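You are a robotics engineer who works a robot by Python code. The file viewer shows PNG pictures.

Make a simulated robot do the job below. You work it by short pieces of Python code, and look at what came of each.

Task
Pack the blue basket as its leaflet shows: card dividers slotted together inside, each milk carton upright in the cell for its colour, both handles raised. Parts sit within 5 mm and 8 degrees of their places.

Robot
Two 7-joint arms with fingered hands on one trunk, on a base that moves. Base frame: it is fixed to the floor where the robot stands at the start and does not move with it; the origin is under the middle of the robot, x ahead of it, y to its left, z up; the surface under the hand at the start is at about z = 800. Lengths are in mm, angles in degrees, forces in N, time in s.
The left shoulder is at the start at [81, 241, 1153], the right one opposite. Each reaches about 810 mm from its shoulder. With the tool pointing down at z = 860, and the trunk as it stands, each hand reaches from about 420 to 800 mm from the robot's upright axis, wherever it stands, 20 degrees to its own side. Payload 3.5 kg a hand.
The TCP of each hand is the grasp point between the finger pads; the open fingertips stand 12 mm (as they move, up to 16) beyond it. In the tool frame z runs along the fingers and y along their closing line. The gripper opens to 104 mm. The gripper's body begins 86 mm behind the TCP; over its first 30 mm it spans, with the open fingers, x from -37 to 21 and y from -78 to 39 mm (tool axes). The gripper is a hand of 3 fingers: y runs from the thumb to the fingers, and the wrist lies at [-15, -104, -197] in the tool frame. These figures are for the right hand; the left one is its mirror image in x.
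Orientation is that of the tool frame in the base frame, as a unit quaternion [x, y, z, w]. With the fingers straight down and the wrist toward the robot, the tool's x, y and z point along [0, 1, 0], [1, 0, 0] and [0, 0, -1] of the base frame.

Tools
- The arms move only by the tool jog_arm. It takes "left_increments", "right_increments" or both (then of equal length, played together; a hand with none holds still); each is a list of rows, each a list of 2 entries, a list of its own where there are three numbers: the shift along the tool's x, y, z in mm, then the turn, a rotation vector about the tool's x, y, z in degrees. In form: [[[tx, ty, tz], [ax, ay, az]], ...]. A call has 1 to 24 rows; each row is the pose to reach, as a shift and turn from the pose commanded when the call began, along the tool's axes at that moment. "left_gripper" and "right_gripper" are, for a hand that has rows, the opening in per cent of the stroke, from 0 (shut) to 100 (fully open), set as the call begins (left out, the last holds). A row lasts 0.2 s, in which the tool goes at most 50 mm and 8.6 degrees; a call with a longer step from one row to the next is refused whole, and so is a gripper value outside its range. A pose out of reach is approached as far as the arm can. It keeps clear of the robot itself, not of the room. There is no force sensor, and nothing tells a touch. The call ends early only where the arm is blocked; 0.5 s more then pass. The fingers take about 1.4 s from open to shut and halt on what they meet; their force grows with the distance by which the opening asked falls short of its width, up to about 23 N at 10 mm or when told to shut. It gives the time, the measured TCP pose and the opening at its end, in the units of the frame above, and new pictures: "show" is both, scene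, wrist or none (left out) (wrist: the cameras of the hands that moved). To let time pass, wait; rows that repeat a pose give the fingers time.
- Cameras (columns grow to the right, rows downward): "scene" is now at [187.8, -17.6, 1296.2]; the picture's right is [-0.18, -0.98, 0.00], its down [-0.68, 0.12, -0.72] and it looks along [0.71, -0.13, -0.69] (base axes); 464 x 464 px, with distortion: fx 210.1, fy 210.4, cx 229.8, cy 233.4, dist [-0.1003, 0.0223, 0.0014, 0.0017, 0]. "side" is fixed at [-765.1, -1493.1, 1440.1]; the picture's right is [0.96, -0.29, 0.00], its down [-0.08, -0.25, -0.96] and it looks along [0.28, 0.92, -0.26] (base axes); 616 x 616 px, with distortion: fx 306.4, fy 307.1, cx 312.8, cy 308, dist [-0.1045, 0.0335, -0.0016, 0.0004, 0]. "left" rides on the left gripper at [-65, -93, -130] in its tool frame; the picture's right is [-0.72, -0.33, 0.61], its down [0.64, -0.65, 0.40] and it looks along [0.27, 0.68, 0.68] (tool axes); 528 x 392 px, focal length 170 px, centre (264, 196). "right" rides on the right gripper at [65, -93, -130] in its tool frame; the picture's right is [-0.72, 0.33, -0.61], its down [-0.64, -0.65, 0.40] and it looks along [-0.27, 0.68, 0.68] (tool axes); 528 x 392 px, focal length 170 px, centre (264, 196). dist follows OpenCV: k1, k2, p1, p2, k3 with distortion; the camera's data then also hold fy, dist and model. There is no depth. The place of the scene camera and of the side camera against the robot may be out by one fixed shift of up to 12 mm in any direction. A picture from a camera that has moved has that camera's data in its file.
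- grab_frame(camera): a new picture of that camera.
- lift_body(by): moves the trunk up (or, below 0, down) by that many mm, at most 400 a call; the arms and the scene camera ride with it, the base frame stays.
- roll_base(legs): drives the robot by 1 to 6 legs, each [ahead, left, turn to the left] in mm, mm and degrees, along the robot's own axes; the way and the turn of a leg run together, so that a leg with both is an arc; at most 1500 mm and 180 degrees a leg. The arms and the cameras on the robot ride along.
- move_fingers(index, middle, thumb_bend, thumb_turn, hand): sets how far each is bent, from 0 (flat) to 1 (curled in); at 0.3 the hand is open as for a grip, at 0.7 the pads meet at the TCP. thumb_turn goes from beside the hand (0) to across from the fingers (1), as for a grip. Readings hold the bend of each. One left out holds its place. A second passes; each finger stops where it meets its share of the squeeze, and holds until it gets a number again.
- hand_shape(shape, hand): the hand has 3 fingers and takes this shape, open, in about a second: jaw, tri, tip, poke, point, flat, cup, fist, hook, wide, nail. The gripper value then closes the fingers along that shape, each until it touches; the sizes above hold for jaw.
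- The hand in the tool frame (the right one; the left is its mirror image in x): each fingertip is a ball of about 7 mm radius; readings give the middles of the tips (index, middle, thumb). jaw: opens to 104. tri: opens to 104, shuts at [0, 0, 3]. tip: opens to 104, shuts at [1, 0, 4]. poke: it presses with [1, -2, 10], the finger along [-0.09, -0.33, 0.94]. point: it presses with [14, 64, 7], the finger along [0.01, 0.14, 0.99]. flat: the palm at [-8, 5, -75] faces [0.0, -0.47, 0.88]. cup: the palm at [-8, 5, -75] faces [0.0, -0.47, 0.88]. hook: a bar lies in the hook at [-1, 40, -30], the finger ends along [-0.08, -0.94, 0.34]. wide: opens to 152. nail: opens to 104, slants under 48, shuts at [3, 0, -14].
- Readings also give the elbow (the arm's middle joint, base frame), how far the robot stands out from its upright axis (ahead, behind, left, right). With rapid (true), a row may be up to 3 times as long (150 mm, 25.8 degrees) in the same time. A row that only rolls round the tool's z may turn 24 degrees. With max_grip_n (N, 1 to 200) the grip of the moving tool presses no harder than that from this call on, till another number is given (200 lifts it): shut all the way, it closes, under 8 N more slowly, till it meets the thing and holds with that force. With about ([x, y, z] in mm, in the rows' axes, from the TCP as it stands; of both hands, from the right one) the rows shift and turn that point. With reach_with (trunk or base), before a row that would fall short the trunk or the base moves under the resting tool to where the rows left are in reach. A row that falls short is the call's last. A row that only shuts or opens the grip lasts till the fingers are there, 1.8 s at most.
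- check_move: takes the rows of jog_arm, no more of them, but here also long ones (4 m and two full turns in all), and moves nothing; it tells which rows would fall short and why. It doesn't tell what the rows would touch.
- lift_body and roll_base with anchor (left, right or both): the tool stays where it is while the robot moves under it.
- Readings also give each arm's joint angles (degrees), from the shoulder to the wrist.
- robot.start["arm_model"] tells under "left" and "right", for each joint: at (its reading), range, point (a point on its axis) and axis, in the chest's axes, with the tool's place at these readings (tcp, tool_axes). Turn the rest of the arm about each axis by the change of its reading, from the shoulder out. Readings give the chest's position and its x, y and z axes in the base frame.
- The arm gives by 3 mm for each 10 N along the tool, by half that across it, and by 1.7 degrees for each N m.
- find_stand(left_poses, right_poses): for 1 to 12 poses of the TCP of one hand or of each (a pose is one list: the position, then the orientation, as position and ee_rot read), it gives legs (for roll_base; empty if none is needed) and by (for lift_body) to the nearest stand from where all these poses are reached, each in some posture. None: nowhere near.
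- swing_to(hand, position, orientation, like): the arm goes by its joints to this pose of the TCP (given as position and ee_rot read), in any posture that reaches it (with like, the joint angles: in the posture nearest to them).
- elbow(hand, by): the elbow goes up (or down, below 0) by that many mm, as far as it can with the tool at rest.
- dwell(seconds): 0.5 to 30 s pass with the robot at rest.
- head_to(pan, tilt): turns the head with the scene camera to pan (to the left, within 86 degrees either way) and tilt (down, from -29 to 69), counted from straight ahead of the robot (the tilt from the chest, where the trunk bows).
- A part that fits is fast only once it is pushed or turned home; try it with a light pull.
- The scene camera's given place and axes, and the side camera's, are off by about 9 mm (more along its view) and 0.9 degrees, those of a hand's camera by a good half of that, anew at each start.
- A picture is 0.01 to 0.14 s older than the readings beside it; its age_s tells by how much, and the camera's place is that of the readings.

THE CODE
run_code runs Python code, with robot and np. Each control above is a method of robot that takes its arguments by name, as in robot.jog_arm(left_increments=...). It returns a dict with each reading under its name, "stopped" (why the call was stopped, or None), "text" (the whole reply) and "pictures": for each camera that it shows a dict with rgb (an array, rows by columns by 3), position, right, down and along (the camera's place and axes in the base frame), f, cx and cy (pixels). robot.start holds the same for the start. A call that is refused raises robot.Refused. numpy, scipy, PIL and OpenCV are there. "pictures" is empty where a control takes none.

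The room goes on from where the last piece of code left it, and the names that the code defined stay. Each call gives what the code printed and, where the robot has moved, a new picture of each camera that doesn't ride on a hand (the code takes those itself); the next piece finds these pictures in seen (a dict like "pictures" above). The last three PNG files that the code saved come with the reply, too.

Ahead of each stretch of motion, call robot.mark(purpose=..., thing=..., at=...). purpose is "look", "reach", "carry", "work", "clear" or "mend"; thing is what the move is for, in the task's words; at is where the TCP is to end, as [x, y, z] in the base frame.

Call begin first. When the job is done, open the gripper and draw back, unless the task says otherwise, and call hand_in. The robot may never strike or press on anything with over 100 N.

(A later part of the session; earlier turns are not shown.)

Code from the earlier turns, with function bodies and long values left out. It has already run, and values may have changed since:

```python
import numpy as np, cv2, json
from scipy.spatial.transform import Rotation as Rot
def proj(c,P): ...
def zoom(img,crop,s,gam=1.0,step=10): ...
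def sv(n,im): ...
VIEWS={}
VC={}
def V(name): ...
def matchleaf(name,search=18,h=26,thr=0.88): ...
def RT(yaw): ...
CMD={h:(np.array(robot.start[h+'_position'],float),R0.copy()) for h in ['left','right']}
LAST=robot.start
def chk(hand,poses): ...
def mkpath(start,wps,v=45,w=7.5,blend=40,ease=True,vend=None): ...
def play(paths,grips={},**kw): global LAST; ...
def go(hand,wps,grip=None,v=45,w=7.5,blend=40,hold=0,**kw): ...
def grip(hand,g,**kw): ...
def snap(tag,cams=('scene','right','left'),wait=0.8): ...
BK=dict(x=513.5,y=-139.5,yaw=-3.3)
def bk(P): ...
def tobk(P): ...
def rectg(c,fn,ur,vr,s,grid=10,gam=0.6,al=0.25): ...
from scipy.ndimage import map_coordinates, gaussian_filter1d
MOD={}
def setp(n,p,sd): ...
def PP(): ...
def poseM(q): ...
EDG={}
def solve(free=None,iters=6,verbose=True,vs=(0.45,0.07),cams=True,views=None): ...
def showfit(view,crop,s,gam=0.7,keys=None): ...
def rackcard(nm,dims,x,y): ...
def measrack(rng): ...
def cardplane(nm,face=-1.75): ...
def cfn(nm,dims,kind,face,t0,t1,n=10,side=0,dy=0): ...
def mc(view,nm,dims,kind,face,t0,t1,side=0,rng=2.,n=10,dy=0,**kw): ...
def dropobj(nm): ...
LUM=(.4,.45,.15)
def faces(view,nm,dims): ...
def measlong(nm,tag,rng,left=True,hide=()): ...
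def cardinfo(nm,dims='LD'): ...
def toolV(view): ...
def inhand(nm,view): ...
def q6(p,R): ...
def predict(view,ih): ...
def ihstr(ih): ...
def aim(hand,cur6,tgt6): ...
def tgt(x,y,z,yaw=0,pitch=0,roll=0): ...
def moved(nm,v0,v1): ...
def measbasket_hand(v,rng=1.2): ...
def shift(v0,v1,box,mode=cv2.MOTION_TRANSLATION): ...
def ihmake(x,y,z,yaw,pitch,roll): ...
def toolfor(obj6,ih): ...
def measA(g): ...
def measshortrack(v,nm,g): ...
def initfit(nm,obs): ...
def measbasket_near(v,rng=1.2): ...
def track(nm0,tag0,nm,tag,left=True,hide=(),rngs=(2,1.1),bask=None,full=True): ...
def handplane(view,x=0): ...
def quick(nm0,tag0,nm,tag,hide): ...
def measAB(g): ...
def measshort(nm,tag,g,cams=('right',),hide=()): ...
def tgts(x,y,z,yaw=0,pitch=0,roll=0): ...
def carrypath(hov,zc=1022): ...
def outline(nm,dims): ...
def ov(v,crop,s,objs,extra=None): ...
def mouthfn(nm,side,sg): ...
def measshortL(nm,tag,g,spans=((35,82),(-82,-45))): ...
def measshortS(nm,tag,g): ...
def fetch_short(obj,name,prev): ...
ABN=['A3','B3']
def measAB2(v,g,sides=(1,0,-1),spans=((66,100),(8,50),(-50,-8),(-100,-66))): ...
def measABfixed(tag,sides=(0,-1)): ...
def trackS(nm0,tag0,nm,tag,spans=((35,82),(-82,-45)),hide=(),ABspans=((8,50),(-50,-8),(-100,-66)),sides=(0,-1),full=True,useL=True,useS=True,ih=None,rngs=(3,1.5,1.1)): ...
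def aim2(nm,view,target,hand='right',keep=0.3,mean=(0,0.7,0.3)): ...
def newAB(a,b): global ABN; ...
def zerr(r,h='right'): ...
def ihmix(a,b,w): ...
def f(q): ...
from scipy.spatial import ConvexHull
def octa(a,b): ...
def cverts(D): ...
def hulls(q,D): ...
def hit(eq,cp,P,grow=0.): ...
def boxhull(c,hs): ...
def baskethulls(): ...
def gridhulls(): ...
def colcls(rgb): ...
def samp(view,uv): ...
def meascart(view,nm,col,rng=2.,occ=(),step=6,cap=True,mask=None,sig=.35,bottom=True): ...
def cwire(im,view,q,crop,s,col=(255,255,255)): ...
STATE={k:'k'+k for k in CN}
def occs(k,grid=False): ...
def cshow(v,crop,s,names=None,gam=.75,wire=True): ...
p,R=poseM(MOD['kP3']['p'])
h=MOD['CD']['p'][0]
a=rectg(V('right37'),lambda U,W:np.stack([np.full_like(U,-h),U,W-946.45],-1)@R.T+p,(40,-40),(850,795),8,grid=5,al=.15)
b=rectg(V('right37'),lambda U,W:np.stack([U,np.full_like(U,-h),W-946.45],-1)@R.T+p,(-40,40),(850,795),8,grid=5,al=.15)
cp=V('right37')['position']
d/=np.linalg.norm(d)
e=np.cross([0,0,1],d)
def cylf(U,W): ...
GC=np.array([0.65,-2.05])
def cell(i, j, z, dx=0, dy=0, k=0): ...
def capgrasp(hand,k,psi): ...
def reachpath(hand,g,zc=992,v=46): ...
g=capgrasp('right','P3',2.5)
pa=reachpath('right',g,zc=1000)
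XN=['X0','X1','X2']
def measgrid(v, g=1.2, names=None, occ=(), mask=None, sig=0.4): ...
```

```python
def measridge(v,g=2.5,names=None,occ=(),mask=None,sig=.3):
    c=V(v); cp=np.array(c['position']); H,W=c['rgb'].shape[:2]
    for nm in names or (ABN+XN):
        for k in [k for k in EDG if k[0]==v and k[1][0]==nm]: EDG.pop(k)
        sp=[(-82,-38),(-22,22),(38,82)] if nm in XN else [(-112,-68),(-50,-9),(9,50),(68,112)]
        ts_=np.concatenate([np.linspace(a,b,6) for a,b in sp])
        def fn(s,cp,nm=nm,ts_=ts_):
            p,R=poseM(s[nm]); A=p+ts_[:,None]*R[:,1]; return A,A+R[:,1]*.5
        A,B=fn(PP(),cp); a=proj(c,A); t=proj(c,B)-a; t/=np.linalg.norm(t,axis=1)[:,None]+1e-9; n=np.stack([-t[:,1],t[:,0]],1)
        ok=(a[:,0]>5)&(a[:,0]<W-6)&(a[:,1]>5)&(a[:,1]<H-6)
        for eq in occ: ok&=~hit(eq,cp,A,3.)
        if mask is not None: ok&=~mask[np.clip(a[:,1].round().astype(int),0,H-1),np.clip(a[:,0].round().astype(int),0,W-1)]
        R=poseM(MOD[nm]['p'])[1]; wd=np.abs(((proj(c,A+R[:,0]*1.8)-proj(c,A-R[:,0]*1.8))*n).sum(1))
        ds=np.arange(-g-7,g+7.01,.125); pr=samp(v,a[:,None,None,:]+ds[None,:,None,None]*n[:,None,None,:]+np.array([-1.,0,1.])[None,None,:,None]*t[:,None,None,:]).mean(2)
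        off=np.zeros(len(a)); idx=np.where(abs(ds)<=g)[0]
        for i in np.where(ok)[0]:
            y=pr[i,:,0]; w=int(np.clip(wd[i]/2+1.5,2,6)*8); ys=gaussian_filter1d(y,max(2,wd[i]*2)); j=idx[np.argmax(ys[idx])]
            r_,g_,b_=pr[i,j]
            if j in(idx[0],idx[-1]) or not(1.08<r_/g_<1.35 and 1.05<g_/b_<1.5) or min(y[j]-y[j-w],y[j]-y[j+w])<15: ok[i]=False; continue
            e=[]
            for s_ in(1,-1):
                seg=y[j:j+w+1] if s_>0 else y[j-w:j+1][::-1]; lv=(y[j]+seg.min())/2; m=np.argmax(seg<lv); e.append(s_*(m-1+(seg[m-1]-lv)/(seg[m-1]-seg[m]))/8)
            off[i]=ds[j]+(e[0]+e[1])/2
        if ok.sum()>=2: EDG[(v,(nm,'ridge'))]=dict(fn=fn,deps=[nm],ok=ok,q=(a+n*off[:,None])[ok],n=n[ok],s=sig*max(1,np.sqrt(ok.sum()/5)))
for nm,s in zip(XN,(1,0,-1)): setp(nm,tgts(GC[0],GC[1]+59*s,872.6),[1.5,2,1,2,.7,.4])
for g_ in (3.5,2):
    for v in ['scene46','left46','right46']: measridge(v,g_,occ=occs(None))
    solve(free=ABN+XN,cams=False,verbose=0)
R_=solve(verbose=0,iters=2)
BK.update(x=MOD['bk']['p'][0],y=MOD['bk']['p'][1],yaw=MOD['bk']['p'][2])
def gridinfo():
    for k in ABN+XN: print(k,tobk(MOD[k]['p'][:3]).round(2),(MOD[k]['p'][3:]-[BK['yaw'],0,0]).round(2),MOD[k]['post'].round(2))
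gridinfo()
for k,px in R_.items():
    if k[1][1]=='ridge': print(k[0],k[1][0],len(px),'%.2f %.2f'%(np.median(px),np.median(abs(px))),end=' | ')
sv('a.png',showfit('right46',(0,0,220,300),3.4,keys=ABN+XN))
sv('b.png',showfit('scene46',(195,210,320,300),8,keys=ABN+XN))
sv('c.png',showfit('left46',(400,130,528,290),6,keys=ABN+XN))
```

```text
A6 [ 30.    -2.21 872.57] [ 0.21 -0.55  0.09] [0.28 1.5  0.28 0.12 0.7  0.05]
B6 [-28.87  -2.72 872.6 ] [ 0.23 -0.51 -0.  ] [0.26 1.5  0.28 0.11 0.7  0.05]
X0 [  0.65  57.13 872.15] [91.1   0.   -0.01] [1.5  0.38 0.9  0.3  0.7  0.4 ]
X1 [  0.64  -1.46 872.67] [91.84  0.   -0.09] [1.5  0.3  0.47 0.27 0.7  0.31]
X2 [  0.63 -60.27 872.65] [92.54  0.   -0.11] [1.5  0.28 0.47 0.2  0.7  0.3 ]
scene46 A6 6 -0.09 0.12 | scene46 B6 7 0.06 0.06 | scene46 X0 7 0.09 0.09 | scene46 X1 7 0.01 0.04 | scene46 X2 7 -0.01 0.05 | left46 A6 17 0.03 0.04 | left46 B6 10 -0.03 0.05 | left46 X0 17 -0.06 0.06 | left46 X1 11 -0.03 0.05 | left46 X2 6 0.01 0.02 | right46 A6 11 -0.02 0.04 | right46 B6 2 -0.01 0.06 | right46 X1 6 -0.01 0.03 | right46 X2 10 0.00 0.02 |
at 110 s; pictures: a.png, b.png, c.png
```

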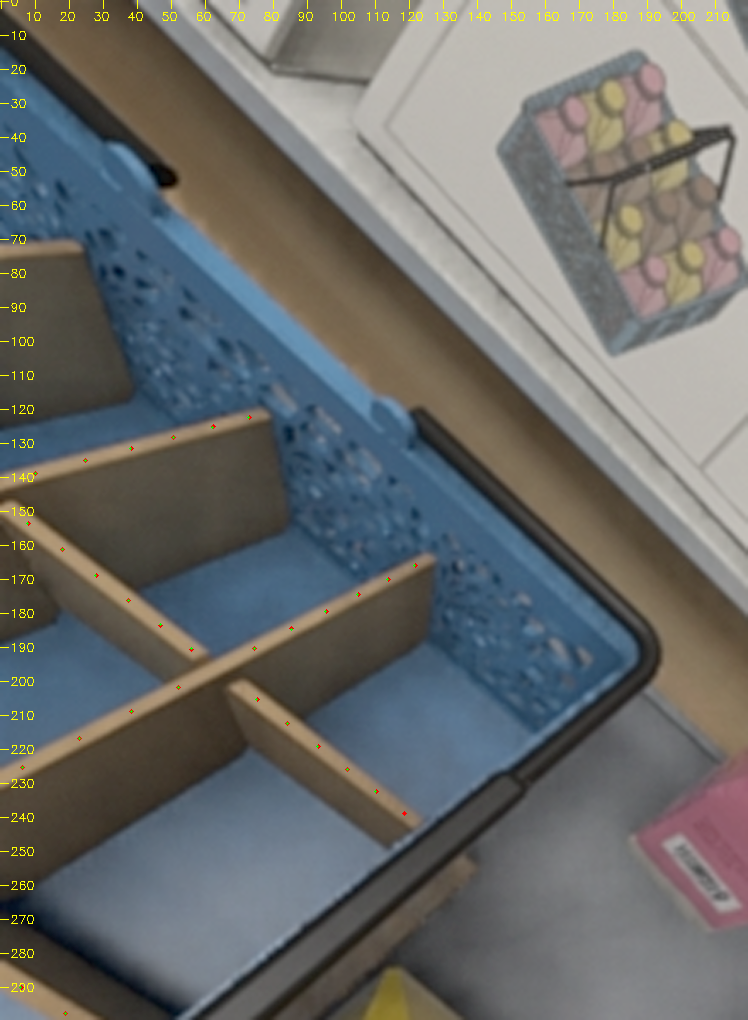

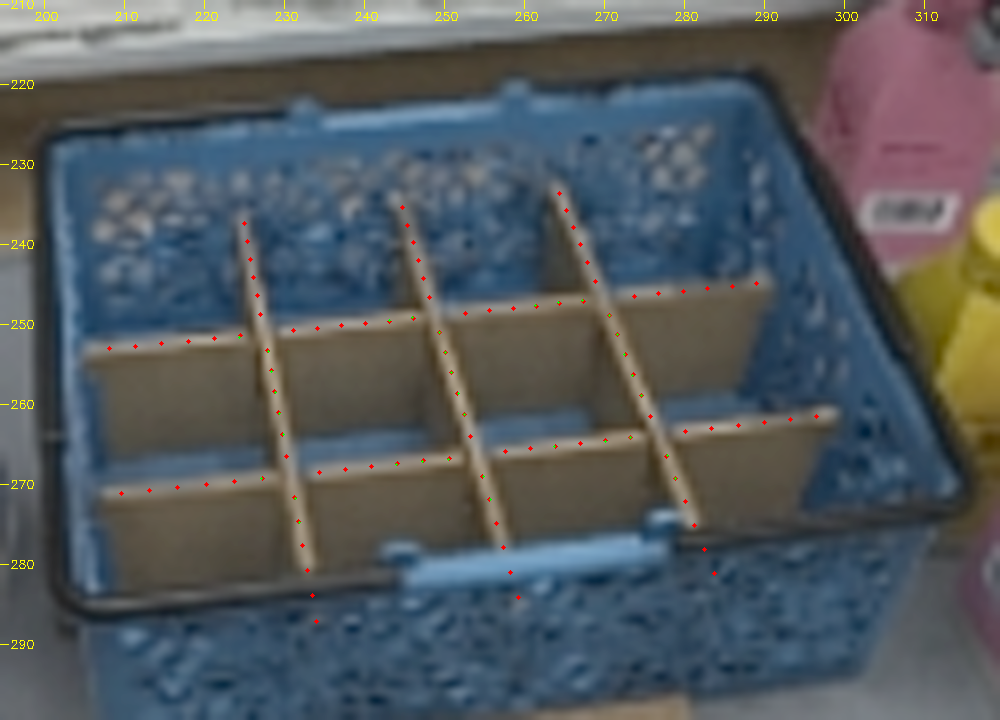

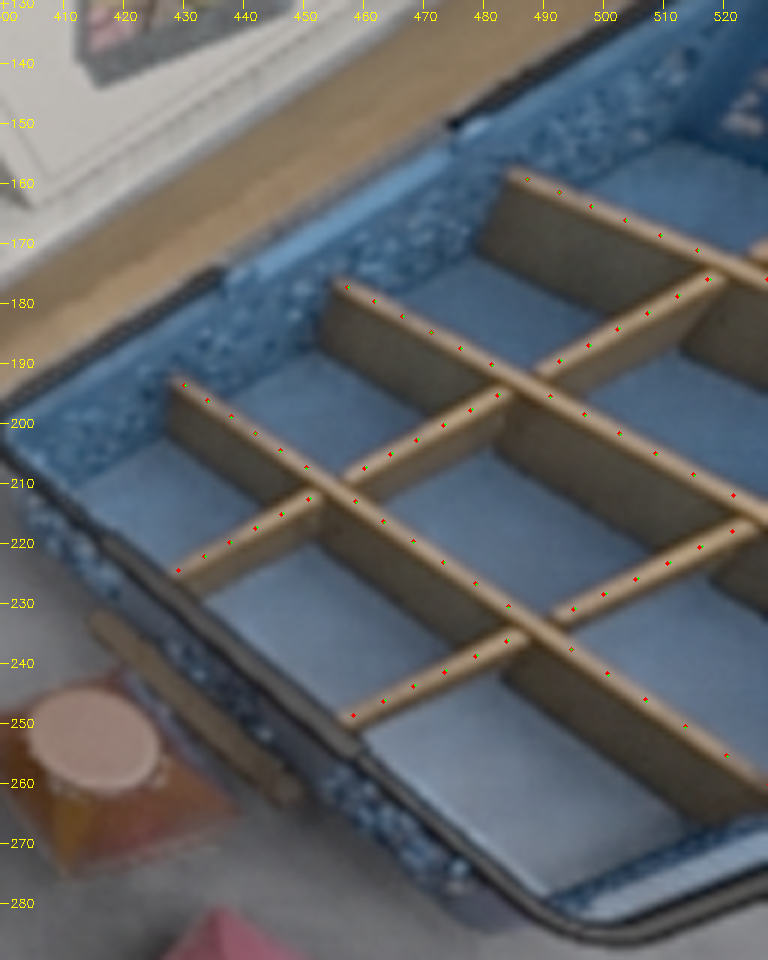

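```python
def yat(nm,x):
    c=tobk(MOD[nm]['p'][:3]); return c[1]+np.tan(np.radians(MOD[nm]['p'][3]-BK['yaw']-90))*(x-c[0])
def xat(nm,y):
    c=tobk(MOD[nm]['p'][:3]); return c[0]-np.tan(np.radians(MOD[nm]['p'][3]-BK['yaw']))*(y-c[1])
def cellxy(i,j):
    y0=-1.3+88.5-59*j; a,b=xat(ABN[0],y0),xat(ABN[1],y0); x=(a+b)/2+59.2*i
    sl=[MOD[n]['p'][3]-BK['yaw']-90 for n in XN]
    if j==0: y=max(yat('X0',x+25),yat('X0',x-25))+30.0; yw=sl[0]*.3
    elif j==3: y=min(yat('X2',x+25),yat('X2',x-25))-30.0; yw=sl[2]*.3
    else: y=(yat(XN[j-1],x)+yat(XN[j],x))/2; yw=(sl[j-1]+sl[j])/4
    return x,y,yw
for i in(1,0,-1): print([np.round(cellxy(i,j),1) for j in range(4)])
def cell(i,j,z,dx=0,dy=0,k=0):
    x,y,yw=cellxy(i,j); return np.r_[bk([x+dx,y+dy,z]),BK['yaw']+yw+90*k,0,0]
def ihof(hand,q,pose=None):
    p,R=pose or CMD[hand]; o,Q=poseM(q); return R.T@(o-p),R.T@Q
def carry(hand,hov,zc,v=40,blend=22):
    p,R=CMD[hand]
    pa=mkpath((p,R),[(np.r_[p[:2],zc],R),(np.r_[hov[0][:2],zc],hov[1]),hov],v=v,w=7,blend=blend)
    return pa
grip('right',0)
ih=ihof('right',MOD['kP3']['p'])
hov=toolfor(cell(1,3,1054),ih)
robot.mark(purpose='carry',thing='pink milk carton',at=toolfor(cell(1,3,949),ih)[0].round().tolist())
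play({'right':carry('right',hov,1070)})
snap('47')
setp('h47',predict('right47',ih),[5,5,5,5,5,5]); STATE['P3']='h47'
sv('a.png',cshow('right47',(120,130,340,330),4.6,['h47']))
sv('b.png',cshow('scene47',(240,130,340,260),7.5,['h47']))
```

```text
[array([59.4, 88.7,  0.3]), array([59.6, 29.4,  0.7]), array([ 59.9, -28.6,   1.1]), array([ 60.1, -88.7,   0.8])]
[array([ 0.2, 87.6,  0.3]), array([ 0.4, 27.8,  0.7]), array([  0.7, -30.9,   1.1]), array([  0.9, -91.4,   0.8])]
[array([-59. ,  86.5,   0.3]), array([-58.8,  26.3,   0.7]), array([-58.5, -33.1,   1.1]), array([-58.3, -94. ,   0.8])]
right pos [ 598.6 -337.4  941.4] err [-0.5  0.4 -0.2] [-0.09  0.24  0.09] yaw 2.59 gap 23.7 tips [[6.8, 17.1, 2.9], [-11.2, 18.2, 3.0], [0.0, -18.8, 2.0]] 
   q [88.3, 60.9, -77.1, 96.0, 63.9, -62.4, 36.2] elbow [249.8, -491.5, 1125.9]
t 111.5 stopped None chest [61.2, -0.8, 1157.1] base [3.6, -0.2, -0.0]
right pos [ 564.  -227.1 1048.4] err [-0.6 -1.  -0.7] [-0.16 -0.01  0.22] yaw 10.96 gap 20.9 tips [[7.4, 15.6, 4.1], [-11.2, 18.0, 3.9], [-0.1, -20.1, 2.9]] 
   q [99.6, 52.1, -72.1, 106.3, 69.7, -79.8, 42.4] elbow [286.7, -463.3, 1162.0]
t 113.9 stopped None chest [61.3, -0.7, 1156.9] base [3.6, -0.2, -0.0]
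at 114 s; pictures: scene, side, a.png, b.png
```

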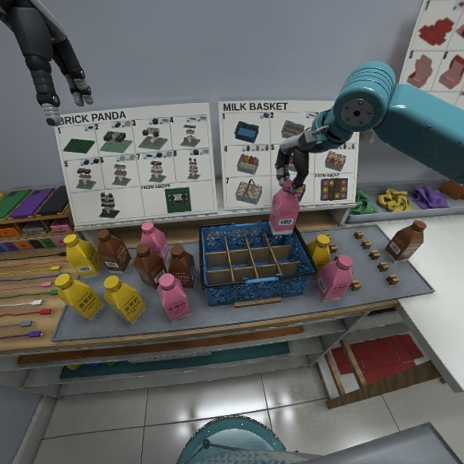

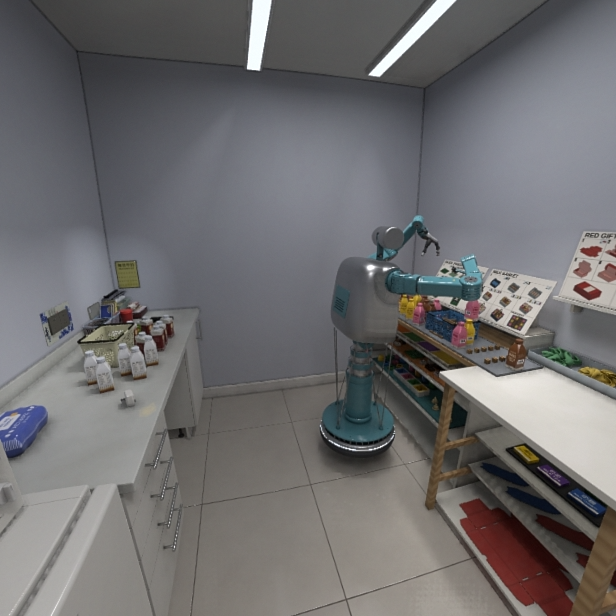

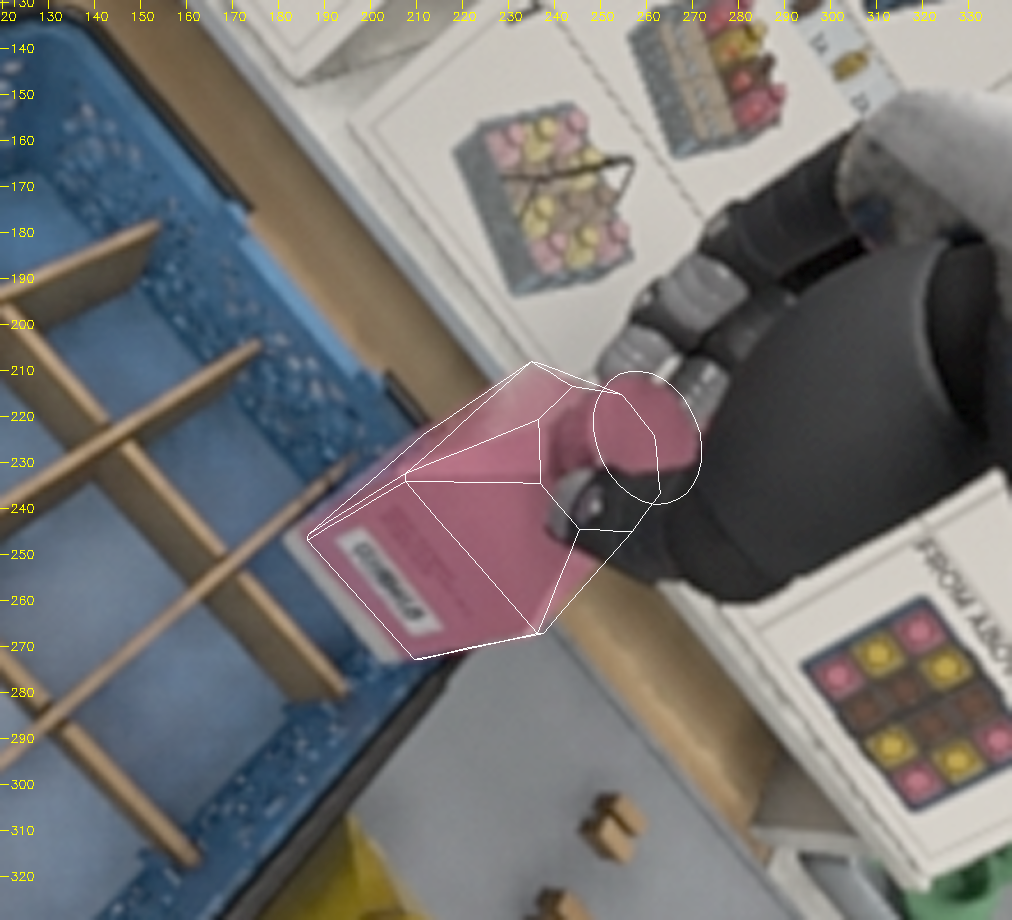

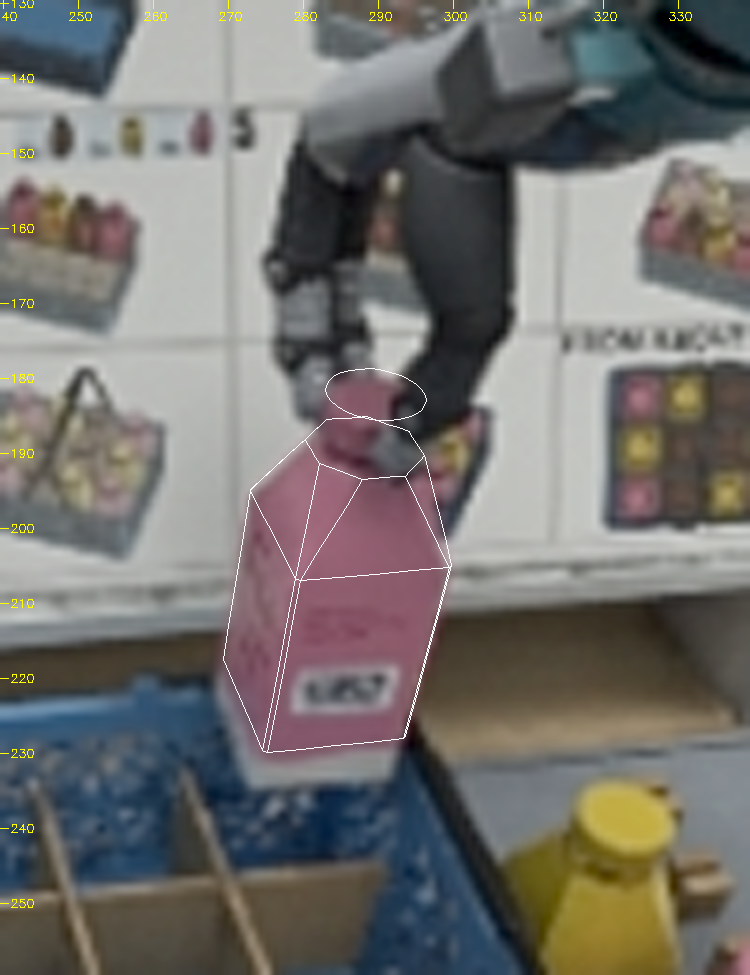

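```python
poly=np.array([(236,243),(239,232),(250,229),(264,229),(271,225),(271,221),(265,213),(258,211),(247,211),(248,202),(262,188),(272,175),(300,158),(310,146),(528,146),(528,392),(400,392),(340,234),(295,252),(283,263),(268,262),(258,258),(245,253)])
HM={}
for h_,pl in(('right',poly),('left',np.c_[528-poly[:,0],poly[:,1]])):
    m=np.zeros((392,528),np.uint8); cv2.fillPoly(m,[pl.astype(np.int32)],1); HM[h_]=cv2.dilate(m,np.ones((3,3) if h_=='right' else (5,5),np.uint8))>0
def handhulls(hand,tag):
    p,R=toolV(hand+tag); s=1 if hand=='right' else -1; out=[]
    U=np.array([[i,j,k] for i in(-1,0,1) for j in(-1,0,1) for k in(-1,0,1) if (i,j,k)!=(0,0,0)],float); U/=np.linalg.norm(U,axis=1)[:,None]
    for chain in ([((0,-20,3),9),((-2,-40,-25),13)],[((-2,-40,-25),13),((-5,-40,-75),24)],[((7,18,3),9),((12,40,-30),12)],[((-11,18,3),9),((-15,40,-30),12)],[((0,35,-40),26),((-5,20,-85),30),((-10,-50,-130),45),((-15,-104,-197),55)]):
        X=np.concatenate([np.array(c_)*[s,1,1]+U*r for c_,r in chain]); out.append(np.unique(ConvexHull(X@R.T+p).equations.round(5),axis=0))
    return out
setp('CB',[136,25.5],[3,2])
def measfoot(view,nm,rng=2.,occ=(),sig=.35):
    c=V(view); cp=np.array(c['position']); p,R=poseM(MOD[nm]['p']); cl=R.T@(cp-p); h=MOD['CD']['p'][0]
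    N=[n for n in np.array([[1,0,0],[-1,0,0],[0,1,0],[0,-1,0]],float) if n@cl>h+.12*abs(cl[2]+136)]
    key=(view,(nm,'foot')); EDG.pop(key,None)
    if not N: return 0
    tt=np.linspace(-19,19,7); Nn=np.repeat(np.array(N),7,0); Tt=np.cross([0,0,1],Nn); u=np.tile(tt,len(N))[:,None]
    def fn(s,cp):
        p,R=poseM(s[nm]); A=Nn*s['CB'][1]+Tt*u-[0,0,s['CB'][0]]; return A@R.T+p,(A+Tt*.3)@R.T+p
    A,B=fn(PP(),cp); a=proj(c,A); t=proj(c,B)-a; t/=np.linalg.norm(t,axis=1)[:,None]; n=np.stack([-t[:,1],t[:,0]],1); n*=np.sign(((a-proj(c,p+R@[0,0,-80.]))*n).sum(1))[:,None]
    ok=np.ones(len(a),bool)
    for eq in occ: ok&=~hit(eq,cp,A,2.5)
    ds=np.arange(-rng-2,rng+2.01,.125); pr=samp(view,a[:,None,None,:]+ds[None,:,None,None]*n[:,None,None,:]+np.array([-1.,0,1.])[None,None,:,None]*t[:,None,None,:]).mean(2)
    g=-gaussian_filter1d(pr[...,0],4,axis=1,order=1)*8; idx=np.where(abs(ds)<=rng)[0]; off=np.zeros(len(a))
    for i in np.where(ok)[0]:
        j=idx[np.argmax(g[i,idx])]; o=pr[i,j+12]
        if j in(idx[0],idx[-1]) or g[i,j]<8 or o[2]<1.1*o[0]: ok[i]=False; continue
        off[i]=ds[j]+0.125*(g[i,j-1]-g[i,j+1])/(2*(g[i,j-1]-2*g[i,j]+g[i,j+1]))
    if ok.sum()>=2: EDG[key]=dict(fn=fn,deps=[nm,'CB'],ok=ok,q=(a+n*off[:,None])[ok],n=n[ok],s=sig*max(1,np.sqrt(ok.sum()/6)))
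    return ok.sum()
def cfoot(nm):
    p,R=poseM(MOD[nm]['p']); return tobk(p+R@[0,0,-MOD['CB']['p'][0]])
def cinfo(nm,i=None,j=None):
    q=MOD[nm]['p']; f_=cfoot(nm); t=tobk(q[:3]); yw=(q[3]-BK['yaw']+45)%90-45
    s=f'{nm} cap {t.round(1)} foot {f_.round(1)} yaw {yw:.1f} sd {MOD[nm]["post"].round(2)}'
    if i is not None: x,y,w=cellxy(i,j); s+=f'\n   foot-cell {(f_[:2]-[x,y]).round(1)} cap-cell {(t[:2]-[x,y]).round(1)} yaw {yw-w:.1f}'
    print(s)
def fitheld(hand,k,tag,ih,cams=('scene',),rngs=(3,2,1.3),free=()):
    nm='h'+tag; dropobj(nm); setp(nm,predict(hand+tag,ih),[3,3,2,4,3,3]); STATE[k]=nm
    oc=occs(k,True); hh=handhulls(hand,tag)
    for g_ in rngs:
        meascart(hand+tag,nm,k[0],g_,oc,mask=HM[hand],step=4,bottom=False); measfoot(hand+tag,nm,g_,oc)
        for cm in cams: meascart(cm+tag,nm,k[0],g_*.7,oc+hh,step=5,bottom=False); measfoot(cm+tag,nm,g_*.7,oc+hh)
        solve(free=[nm]+list(free),cams=False,verbose=0,iters=3)
    return nm
for v in ['scene47','right47']: matchleaf(v,search=6,thr=0.93)
nm=fitheld('right','P3','47',ih,free=['CB'])
oc=occs(None)
measridge('right47',2.5,occ=oc,mask=HM['right']); measridge('scene47',1.5,occ=oc)
R_=solve(verbose=0,iters=2); gridinfo(); cinfo(nm,1,3); print(MOD['CB']['p'],MOD['CD']['p'].round(2),VC['right47'].round(2),VC['scene47'].round(2))
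ih2=inhand(nm,'right47'); print(ih[0].round(1),ih2[0].round(1),np.degrees(Rot.from_matrix(ih2[1]@ih[1].T).as_rotvec()).round(1))
sv('a.png',showfit('right47',(120,130,340,330),4.6,keys=[nm]+ABN+XN))
sv('b.png',showfit('scene47',(240,160,320,260),10,keys=[nm]+ABN+XN))
```

```text
A6 [ 30.02  -2.21 872.6 ] [ 0.19 -0.55  0.09] [0.25 1.5  0.27 0.1  0.7  0.05]
B6 [-28.82  -2.72 872.54] [ 0.18 -0.51 -0.  ] [0.23 1.5  0.26 0.08 0.7  0.05]
X0 [  0.62  57.32 872.84] [91.23  0.   -0.1 ] [1.5  0.24 0.5  0.17 0.7  0.32]
X1 [  0.63  -1.4  872.79] [91.83  0.   -0.07] [1.5  0.22 0.42 0.16 0.7  0.3 ]
X2 [  0.64 -60.18 872.7 ] [92.51  0.   -0.13] [1.5  0.22 0.43 0.14 0.7  0.29]
h47 cap [  59.7  -90.2 1052.5] foot [ 56.9 -87.6 916.3] yaw -1.2 sd [1.07 0.53 0.7  0.49 0.66 0.32]
   foot-cell [-3.2  1.1] cap-cell [-0.4 -1.5] yaw -1.9
[136.27704428  24.87062215] [ 25.71   1.19  48.92 122.03  18.83  17.11   6.75  15.06  13.  ] [-0.24  0.48  0.57 -0.05 -0.06 -0.02] [-0.09  0.09 -0.07 -0.01  0.    0.02]
[-2.1  0.2 -4.9] [-2.5  0.4 -3.5] [1.  1.6 2.1]
at 114 s; pictures: a.png, b.png
```

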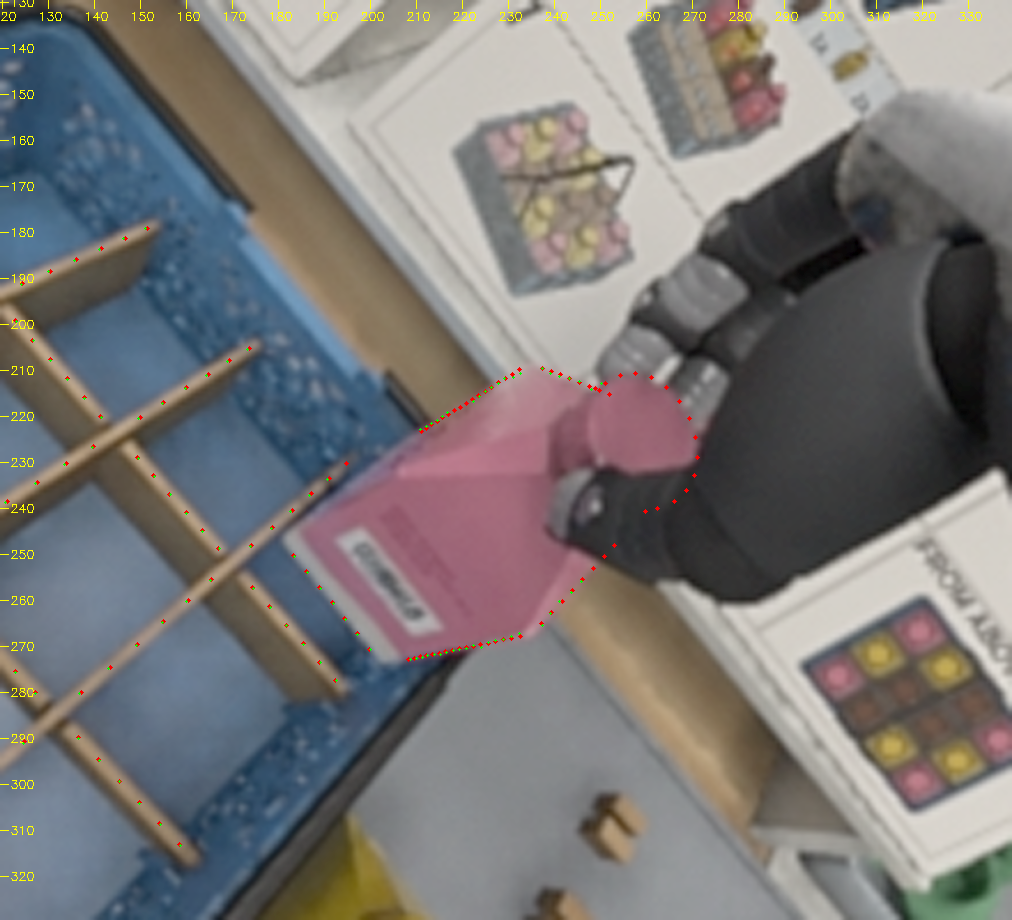

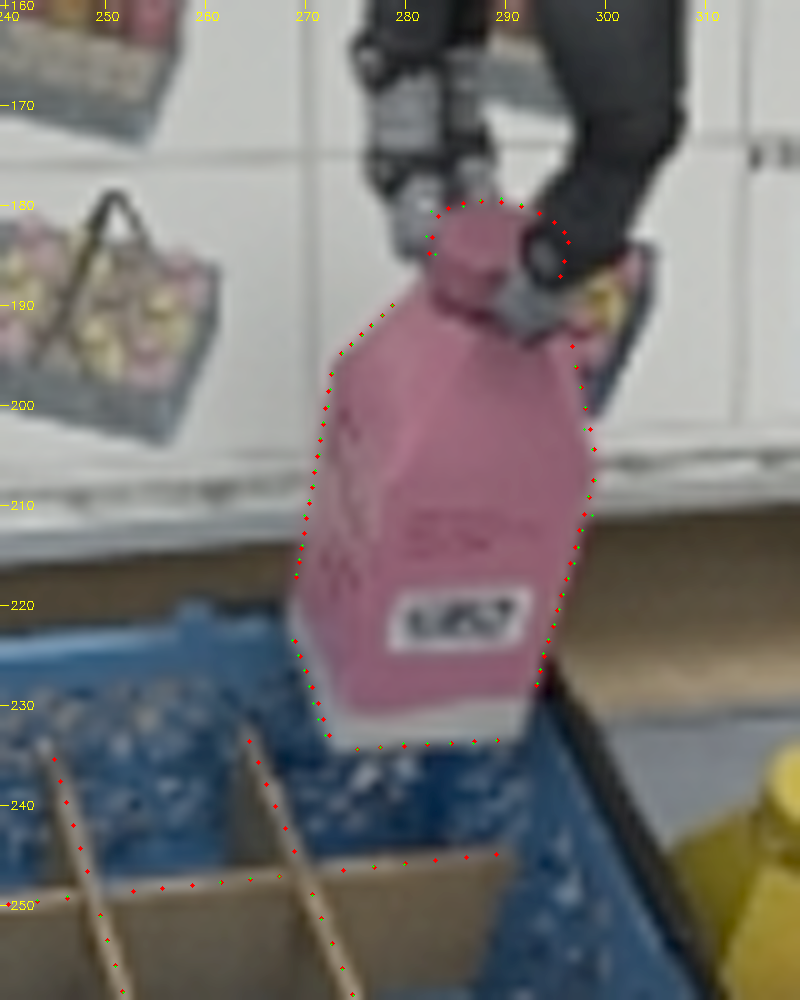

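```python
def fitheld(hand,k,tag,ih,cams=('scene',),rngs=(3,2,1.3),free=(),sd=(3,3,2,4,3,3)):
    nm='h'+tag; dropobj(nm); setp(nm,predict(hand+tag,ih),sd); STATE[k]=nm
    oc=occs(k,True); hh=handhulls(hand,tag)
    for g_ in rngs:
        meascart(hand+tag,nm,k[0],g_,oc,mask=HM[hand],step=4); measfoot(hand+tag,nm,g_,oc)
        for cm in cams: meascart(cm+tag,nm,k[0],g_*.7,oc+hh,step=5); measfoot(cm+tag,nm,g_*.7,oc+hh)
        solve(free=[nm]+list(free),cams=False,verbose=0,iters=3)
    return nm
nm=fitheld('right','P3','47',ih,free=['CB']); cinfo(nm,1,3); print(MOD['CB']['p'])
def near_k(q6_,nm):
    q=np.array(q6_); q[3]+=90*np.round((MOD[nm]['p'][3]-q[3])/90); return q
def aimc(hand,nm,tag,tq,keep=.5):
    return aim2(nm,hand+tag,near_k(tq,nm),hand=hand,keep=keep,mean=(-.3,0,0))
CHt=136.3
t1=aimc('right',nm,'47',cell(1,3,880+CHt)); t2=aimc('right',nm,'47',cell(1,3,864+CHt))
pa=mkpath(CMD['right'],[t1],v=12,w=2); pa+=mkpath(pa[-1],[t2],v=6,ease=False)
r=play({'right':pa})
snap('48')
nm2=fitheld('right','P3','48',inhand(nm,'right47')); cinfo(nm2,1,3)
sv('a.png',showfit('right48',(120,130,340,330),4.6,keys=[nm2]))
sv('b.png',showfit('scene48',(240,170,320,270),10,keys=[nm2]))
```

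```text
h47 cap [  59.7  -89.7 1051.6] foot [ 58.6 -89.  916.2] yaw -0.5 sd [1.09 0.5  0.67 0.45 0.52 0.25]
   foot-cell [-1.5 -0.3] cap-cell [-0.4 -1. ] yaw -1.2
[135.39912617  26.3787885 ]
right pos [ 563.8 -225.2  998.2] err [-1.1  0.5  0.5] [ 0.27 -0.09  0.12] yaw 12.18 gap 20.8 tips [[7.4, 15.6, 4.1], [-11.2, 17.0, 4.0], [-0.1, -20.1, 2.9]] 
   q [94.3, 53.8, -75.4, 108.7, 64.7, -73.1, 43.6] elbow [280.2, -468.0, 1142.8]
t 115.8 stopped None chest [61.3, 0.4, 1156.6] base [3.6, -0.2, -0.0]
h48 cap [  58.8  -89.2 1003.4] foot [ 58.7 -86.6 868. ] yaw -0.8 sd [1.09 0.49 0.74 0.54 0.53 0.26]
   foot-cell [-1.4  2.1] cap-cell [-1.3 -0.6] yaw -1.6
at 116 s; pictures: scene, side, a.png, b.png
```

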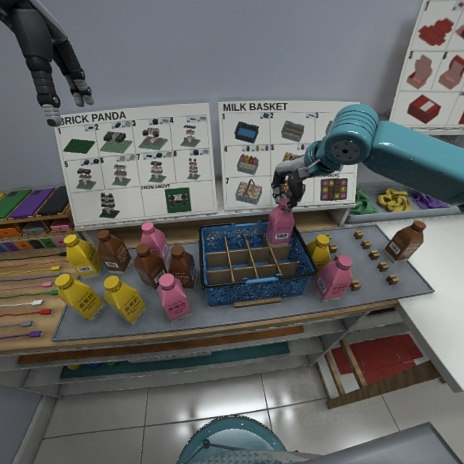

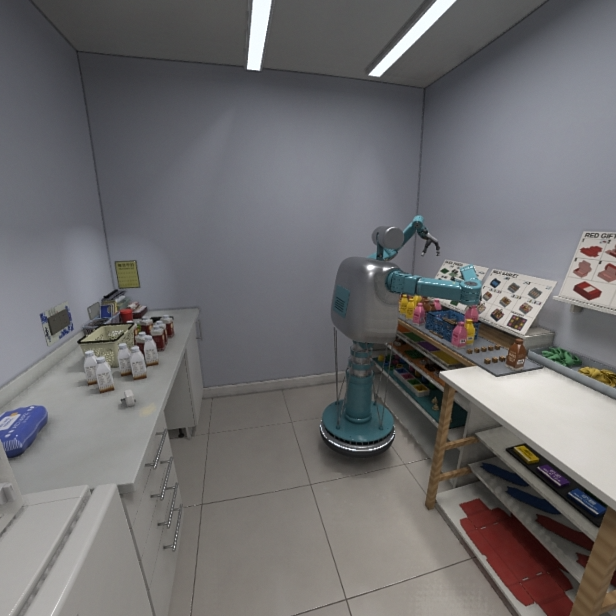

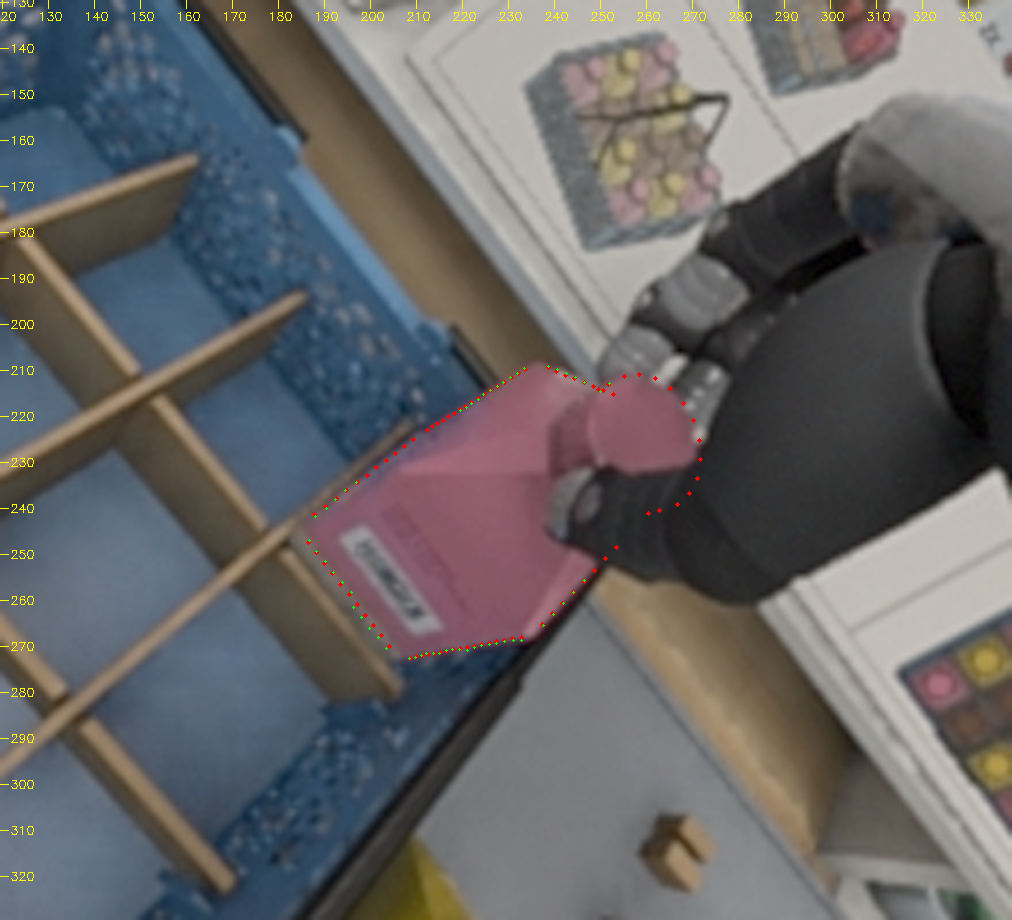

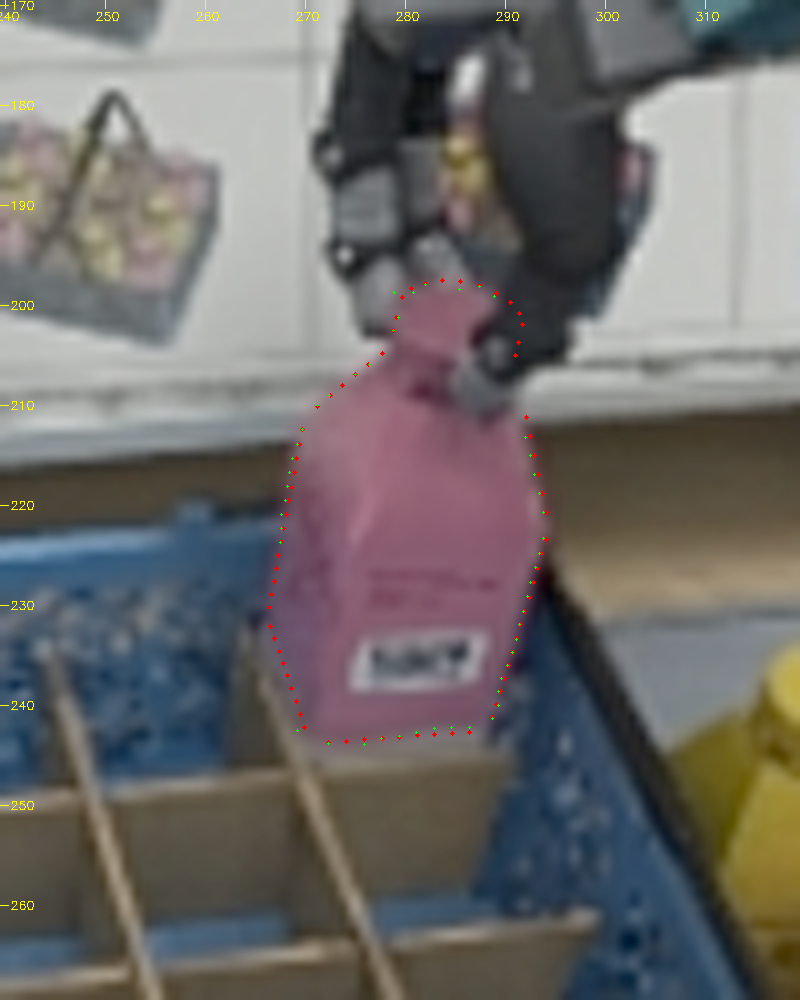

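```python
p,R=CMD['right']
tf=(np.r_[p[:2]+[0.8,-0.8],945.6],R)
r=go('right',[tf],v=13)
print(zerr(r))
snap('49',cams=('scene','right'))
robot.mark(purpose='clear',thing='pink milk carton',at=(tf[0]+[0,0,50]).round().tolist())
r=grip('right',42)
snap('50')
nm=fitheld('right','P3','49',inhand('h48','right48')); cinfo(nm,1,3)
sv('a.png',showfit('right49',(120,130,340,330),4.6,keys=[nm]))
sv('b.png',zoom(VIEWS['right50']['rgb'],(120,130,340,330),4.6,.7))
sv('c.png',zoom(VIEWS['scene50']['rgb'],(230,170,330,280),9,.8))
```

```text
right pos [ 564.9 -225.8  946.4] err [-0.8  0.7  0.8] [ 0.27 -0.09  0.12] yaw 12.18 gap 20.8 tips [[7.4, 15.6, 4.1], [-12.1, 16.7, 4.4], [-0.1, -20.1, 2.9]] 
   q [88.1, 54.2, -77.3, 108.8, 58.6, -67.8, 45.3] elbow [277.9, -467.2, 1119.4]
t 117.4 stopped None chest [61.2, 0.5, 1156.6] base [3.6, -0.2, -0.0]
0.7999999999999545
right pos [ 565.1 -225.9  945.8] err [-0.6  0.6  0.2] [ 0.02 -0.03  0.28] yaw 12.34 gap 43.8 tips [[6.7, 29.1, 4.0], [-11.9, 29.1, 4.1], [0.8, -30.3, 3.0]] 
   q [88.0, 54.1, -77.3, 108.7, 58.5, -67.7, 45.3] elbow [277.9, -467.2, 1119.4]
t 118.8 stopped None chest [61.1, 0.5, 1156.6] base [3.6, -0.2, -0.0]
h49 cap [ 60.7 -89.5 952. ] foot [ 62.5 -88.6 816.6] yaw -0.6 sd [1.32 0.46 0.87 1.11 1.27 0.75]
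   foot-cell [2.5 0.1] cap-cell [ 0.6 -0.9] yaw -1.3
at 119 s; pictures: scene, side, a.png, b.png, c.png
```

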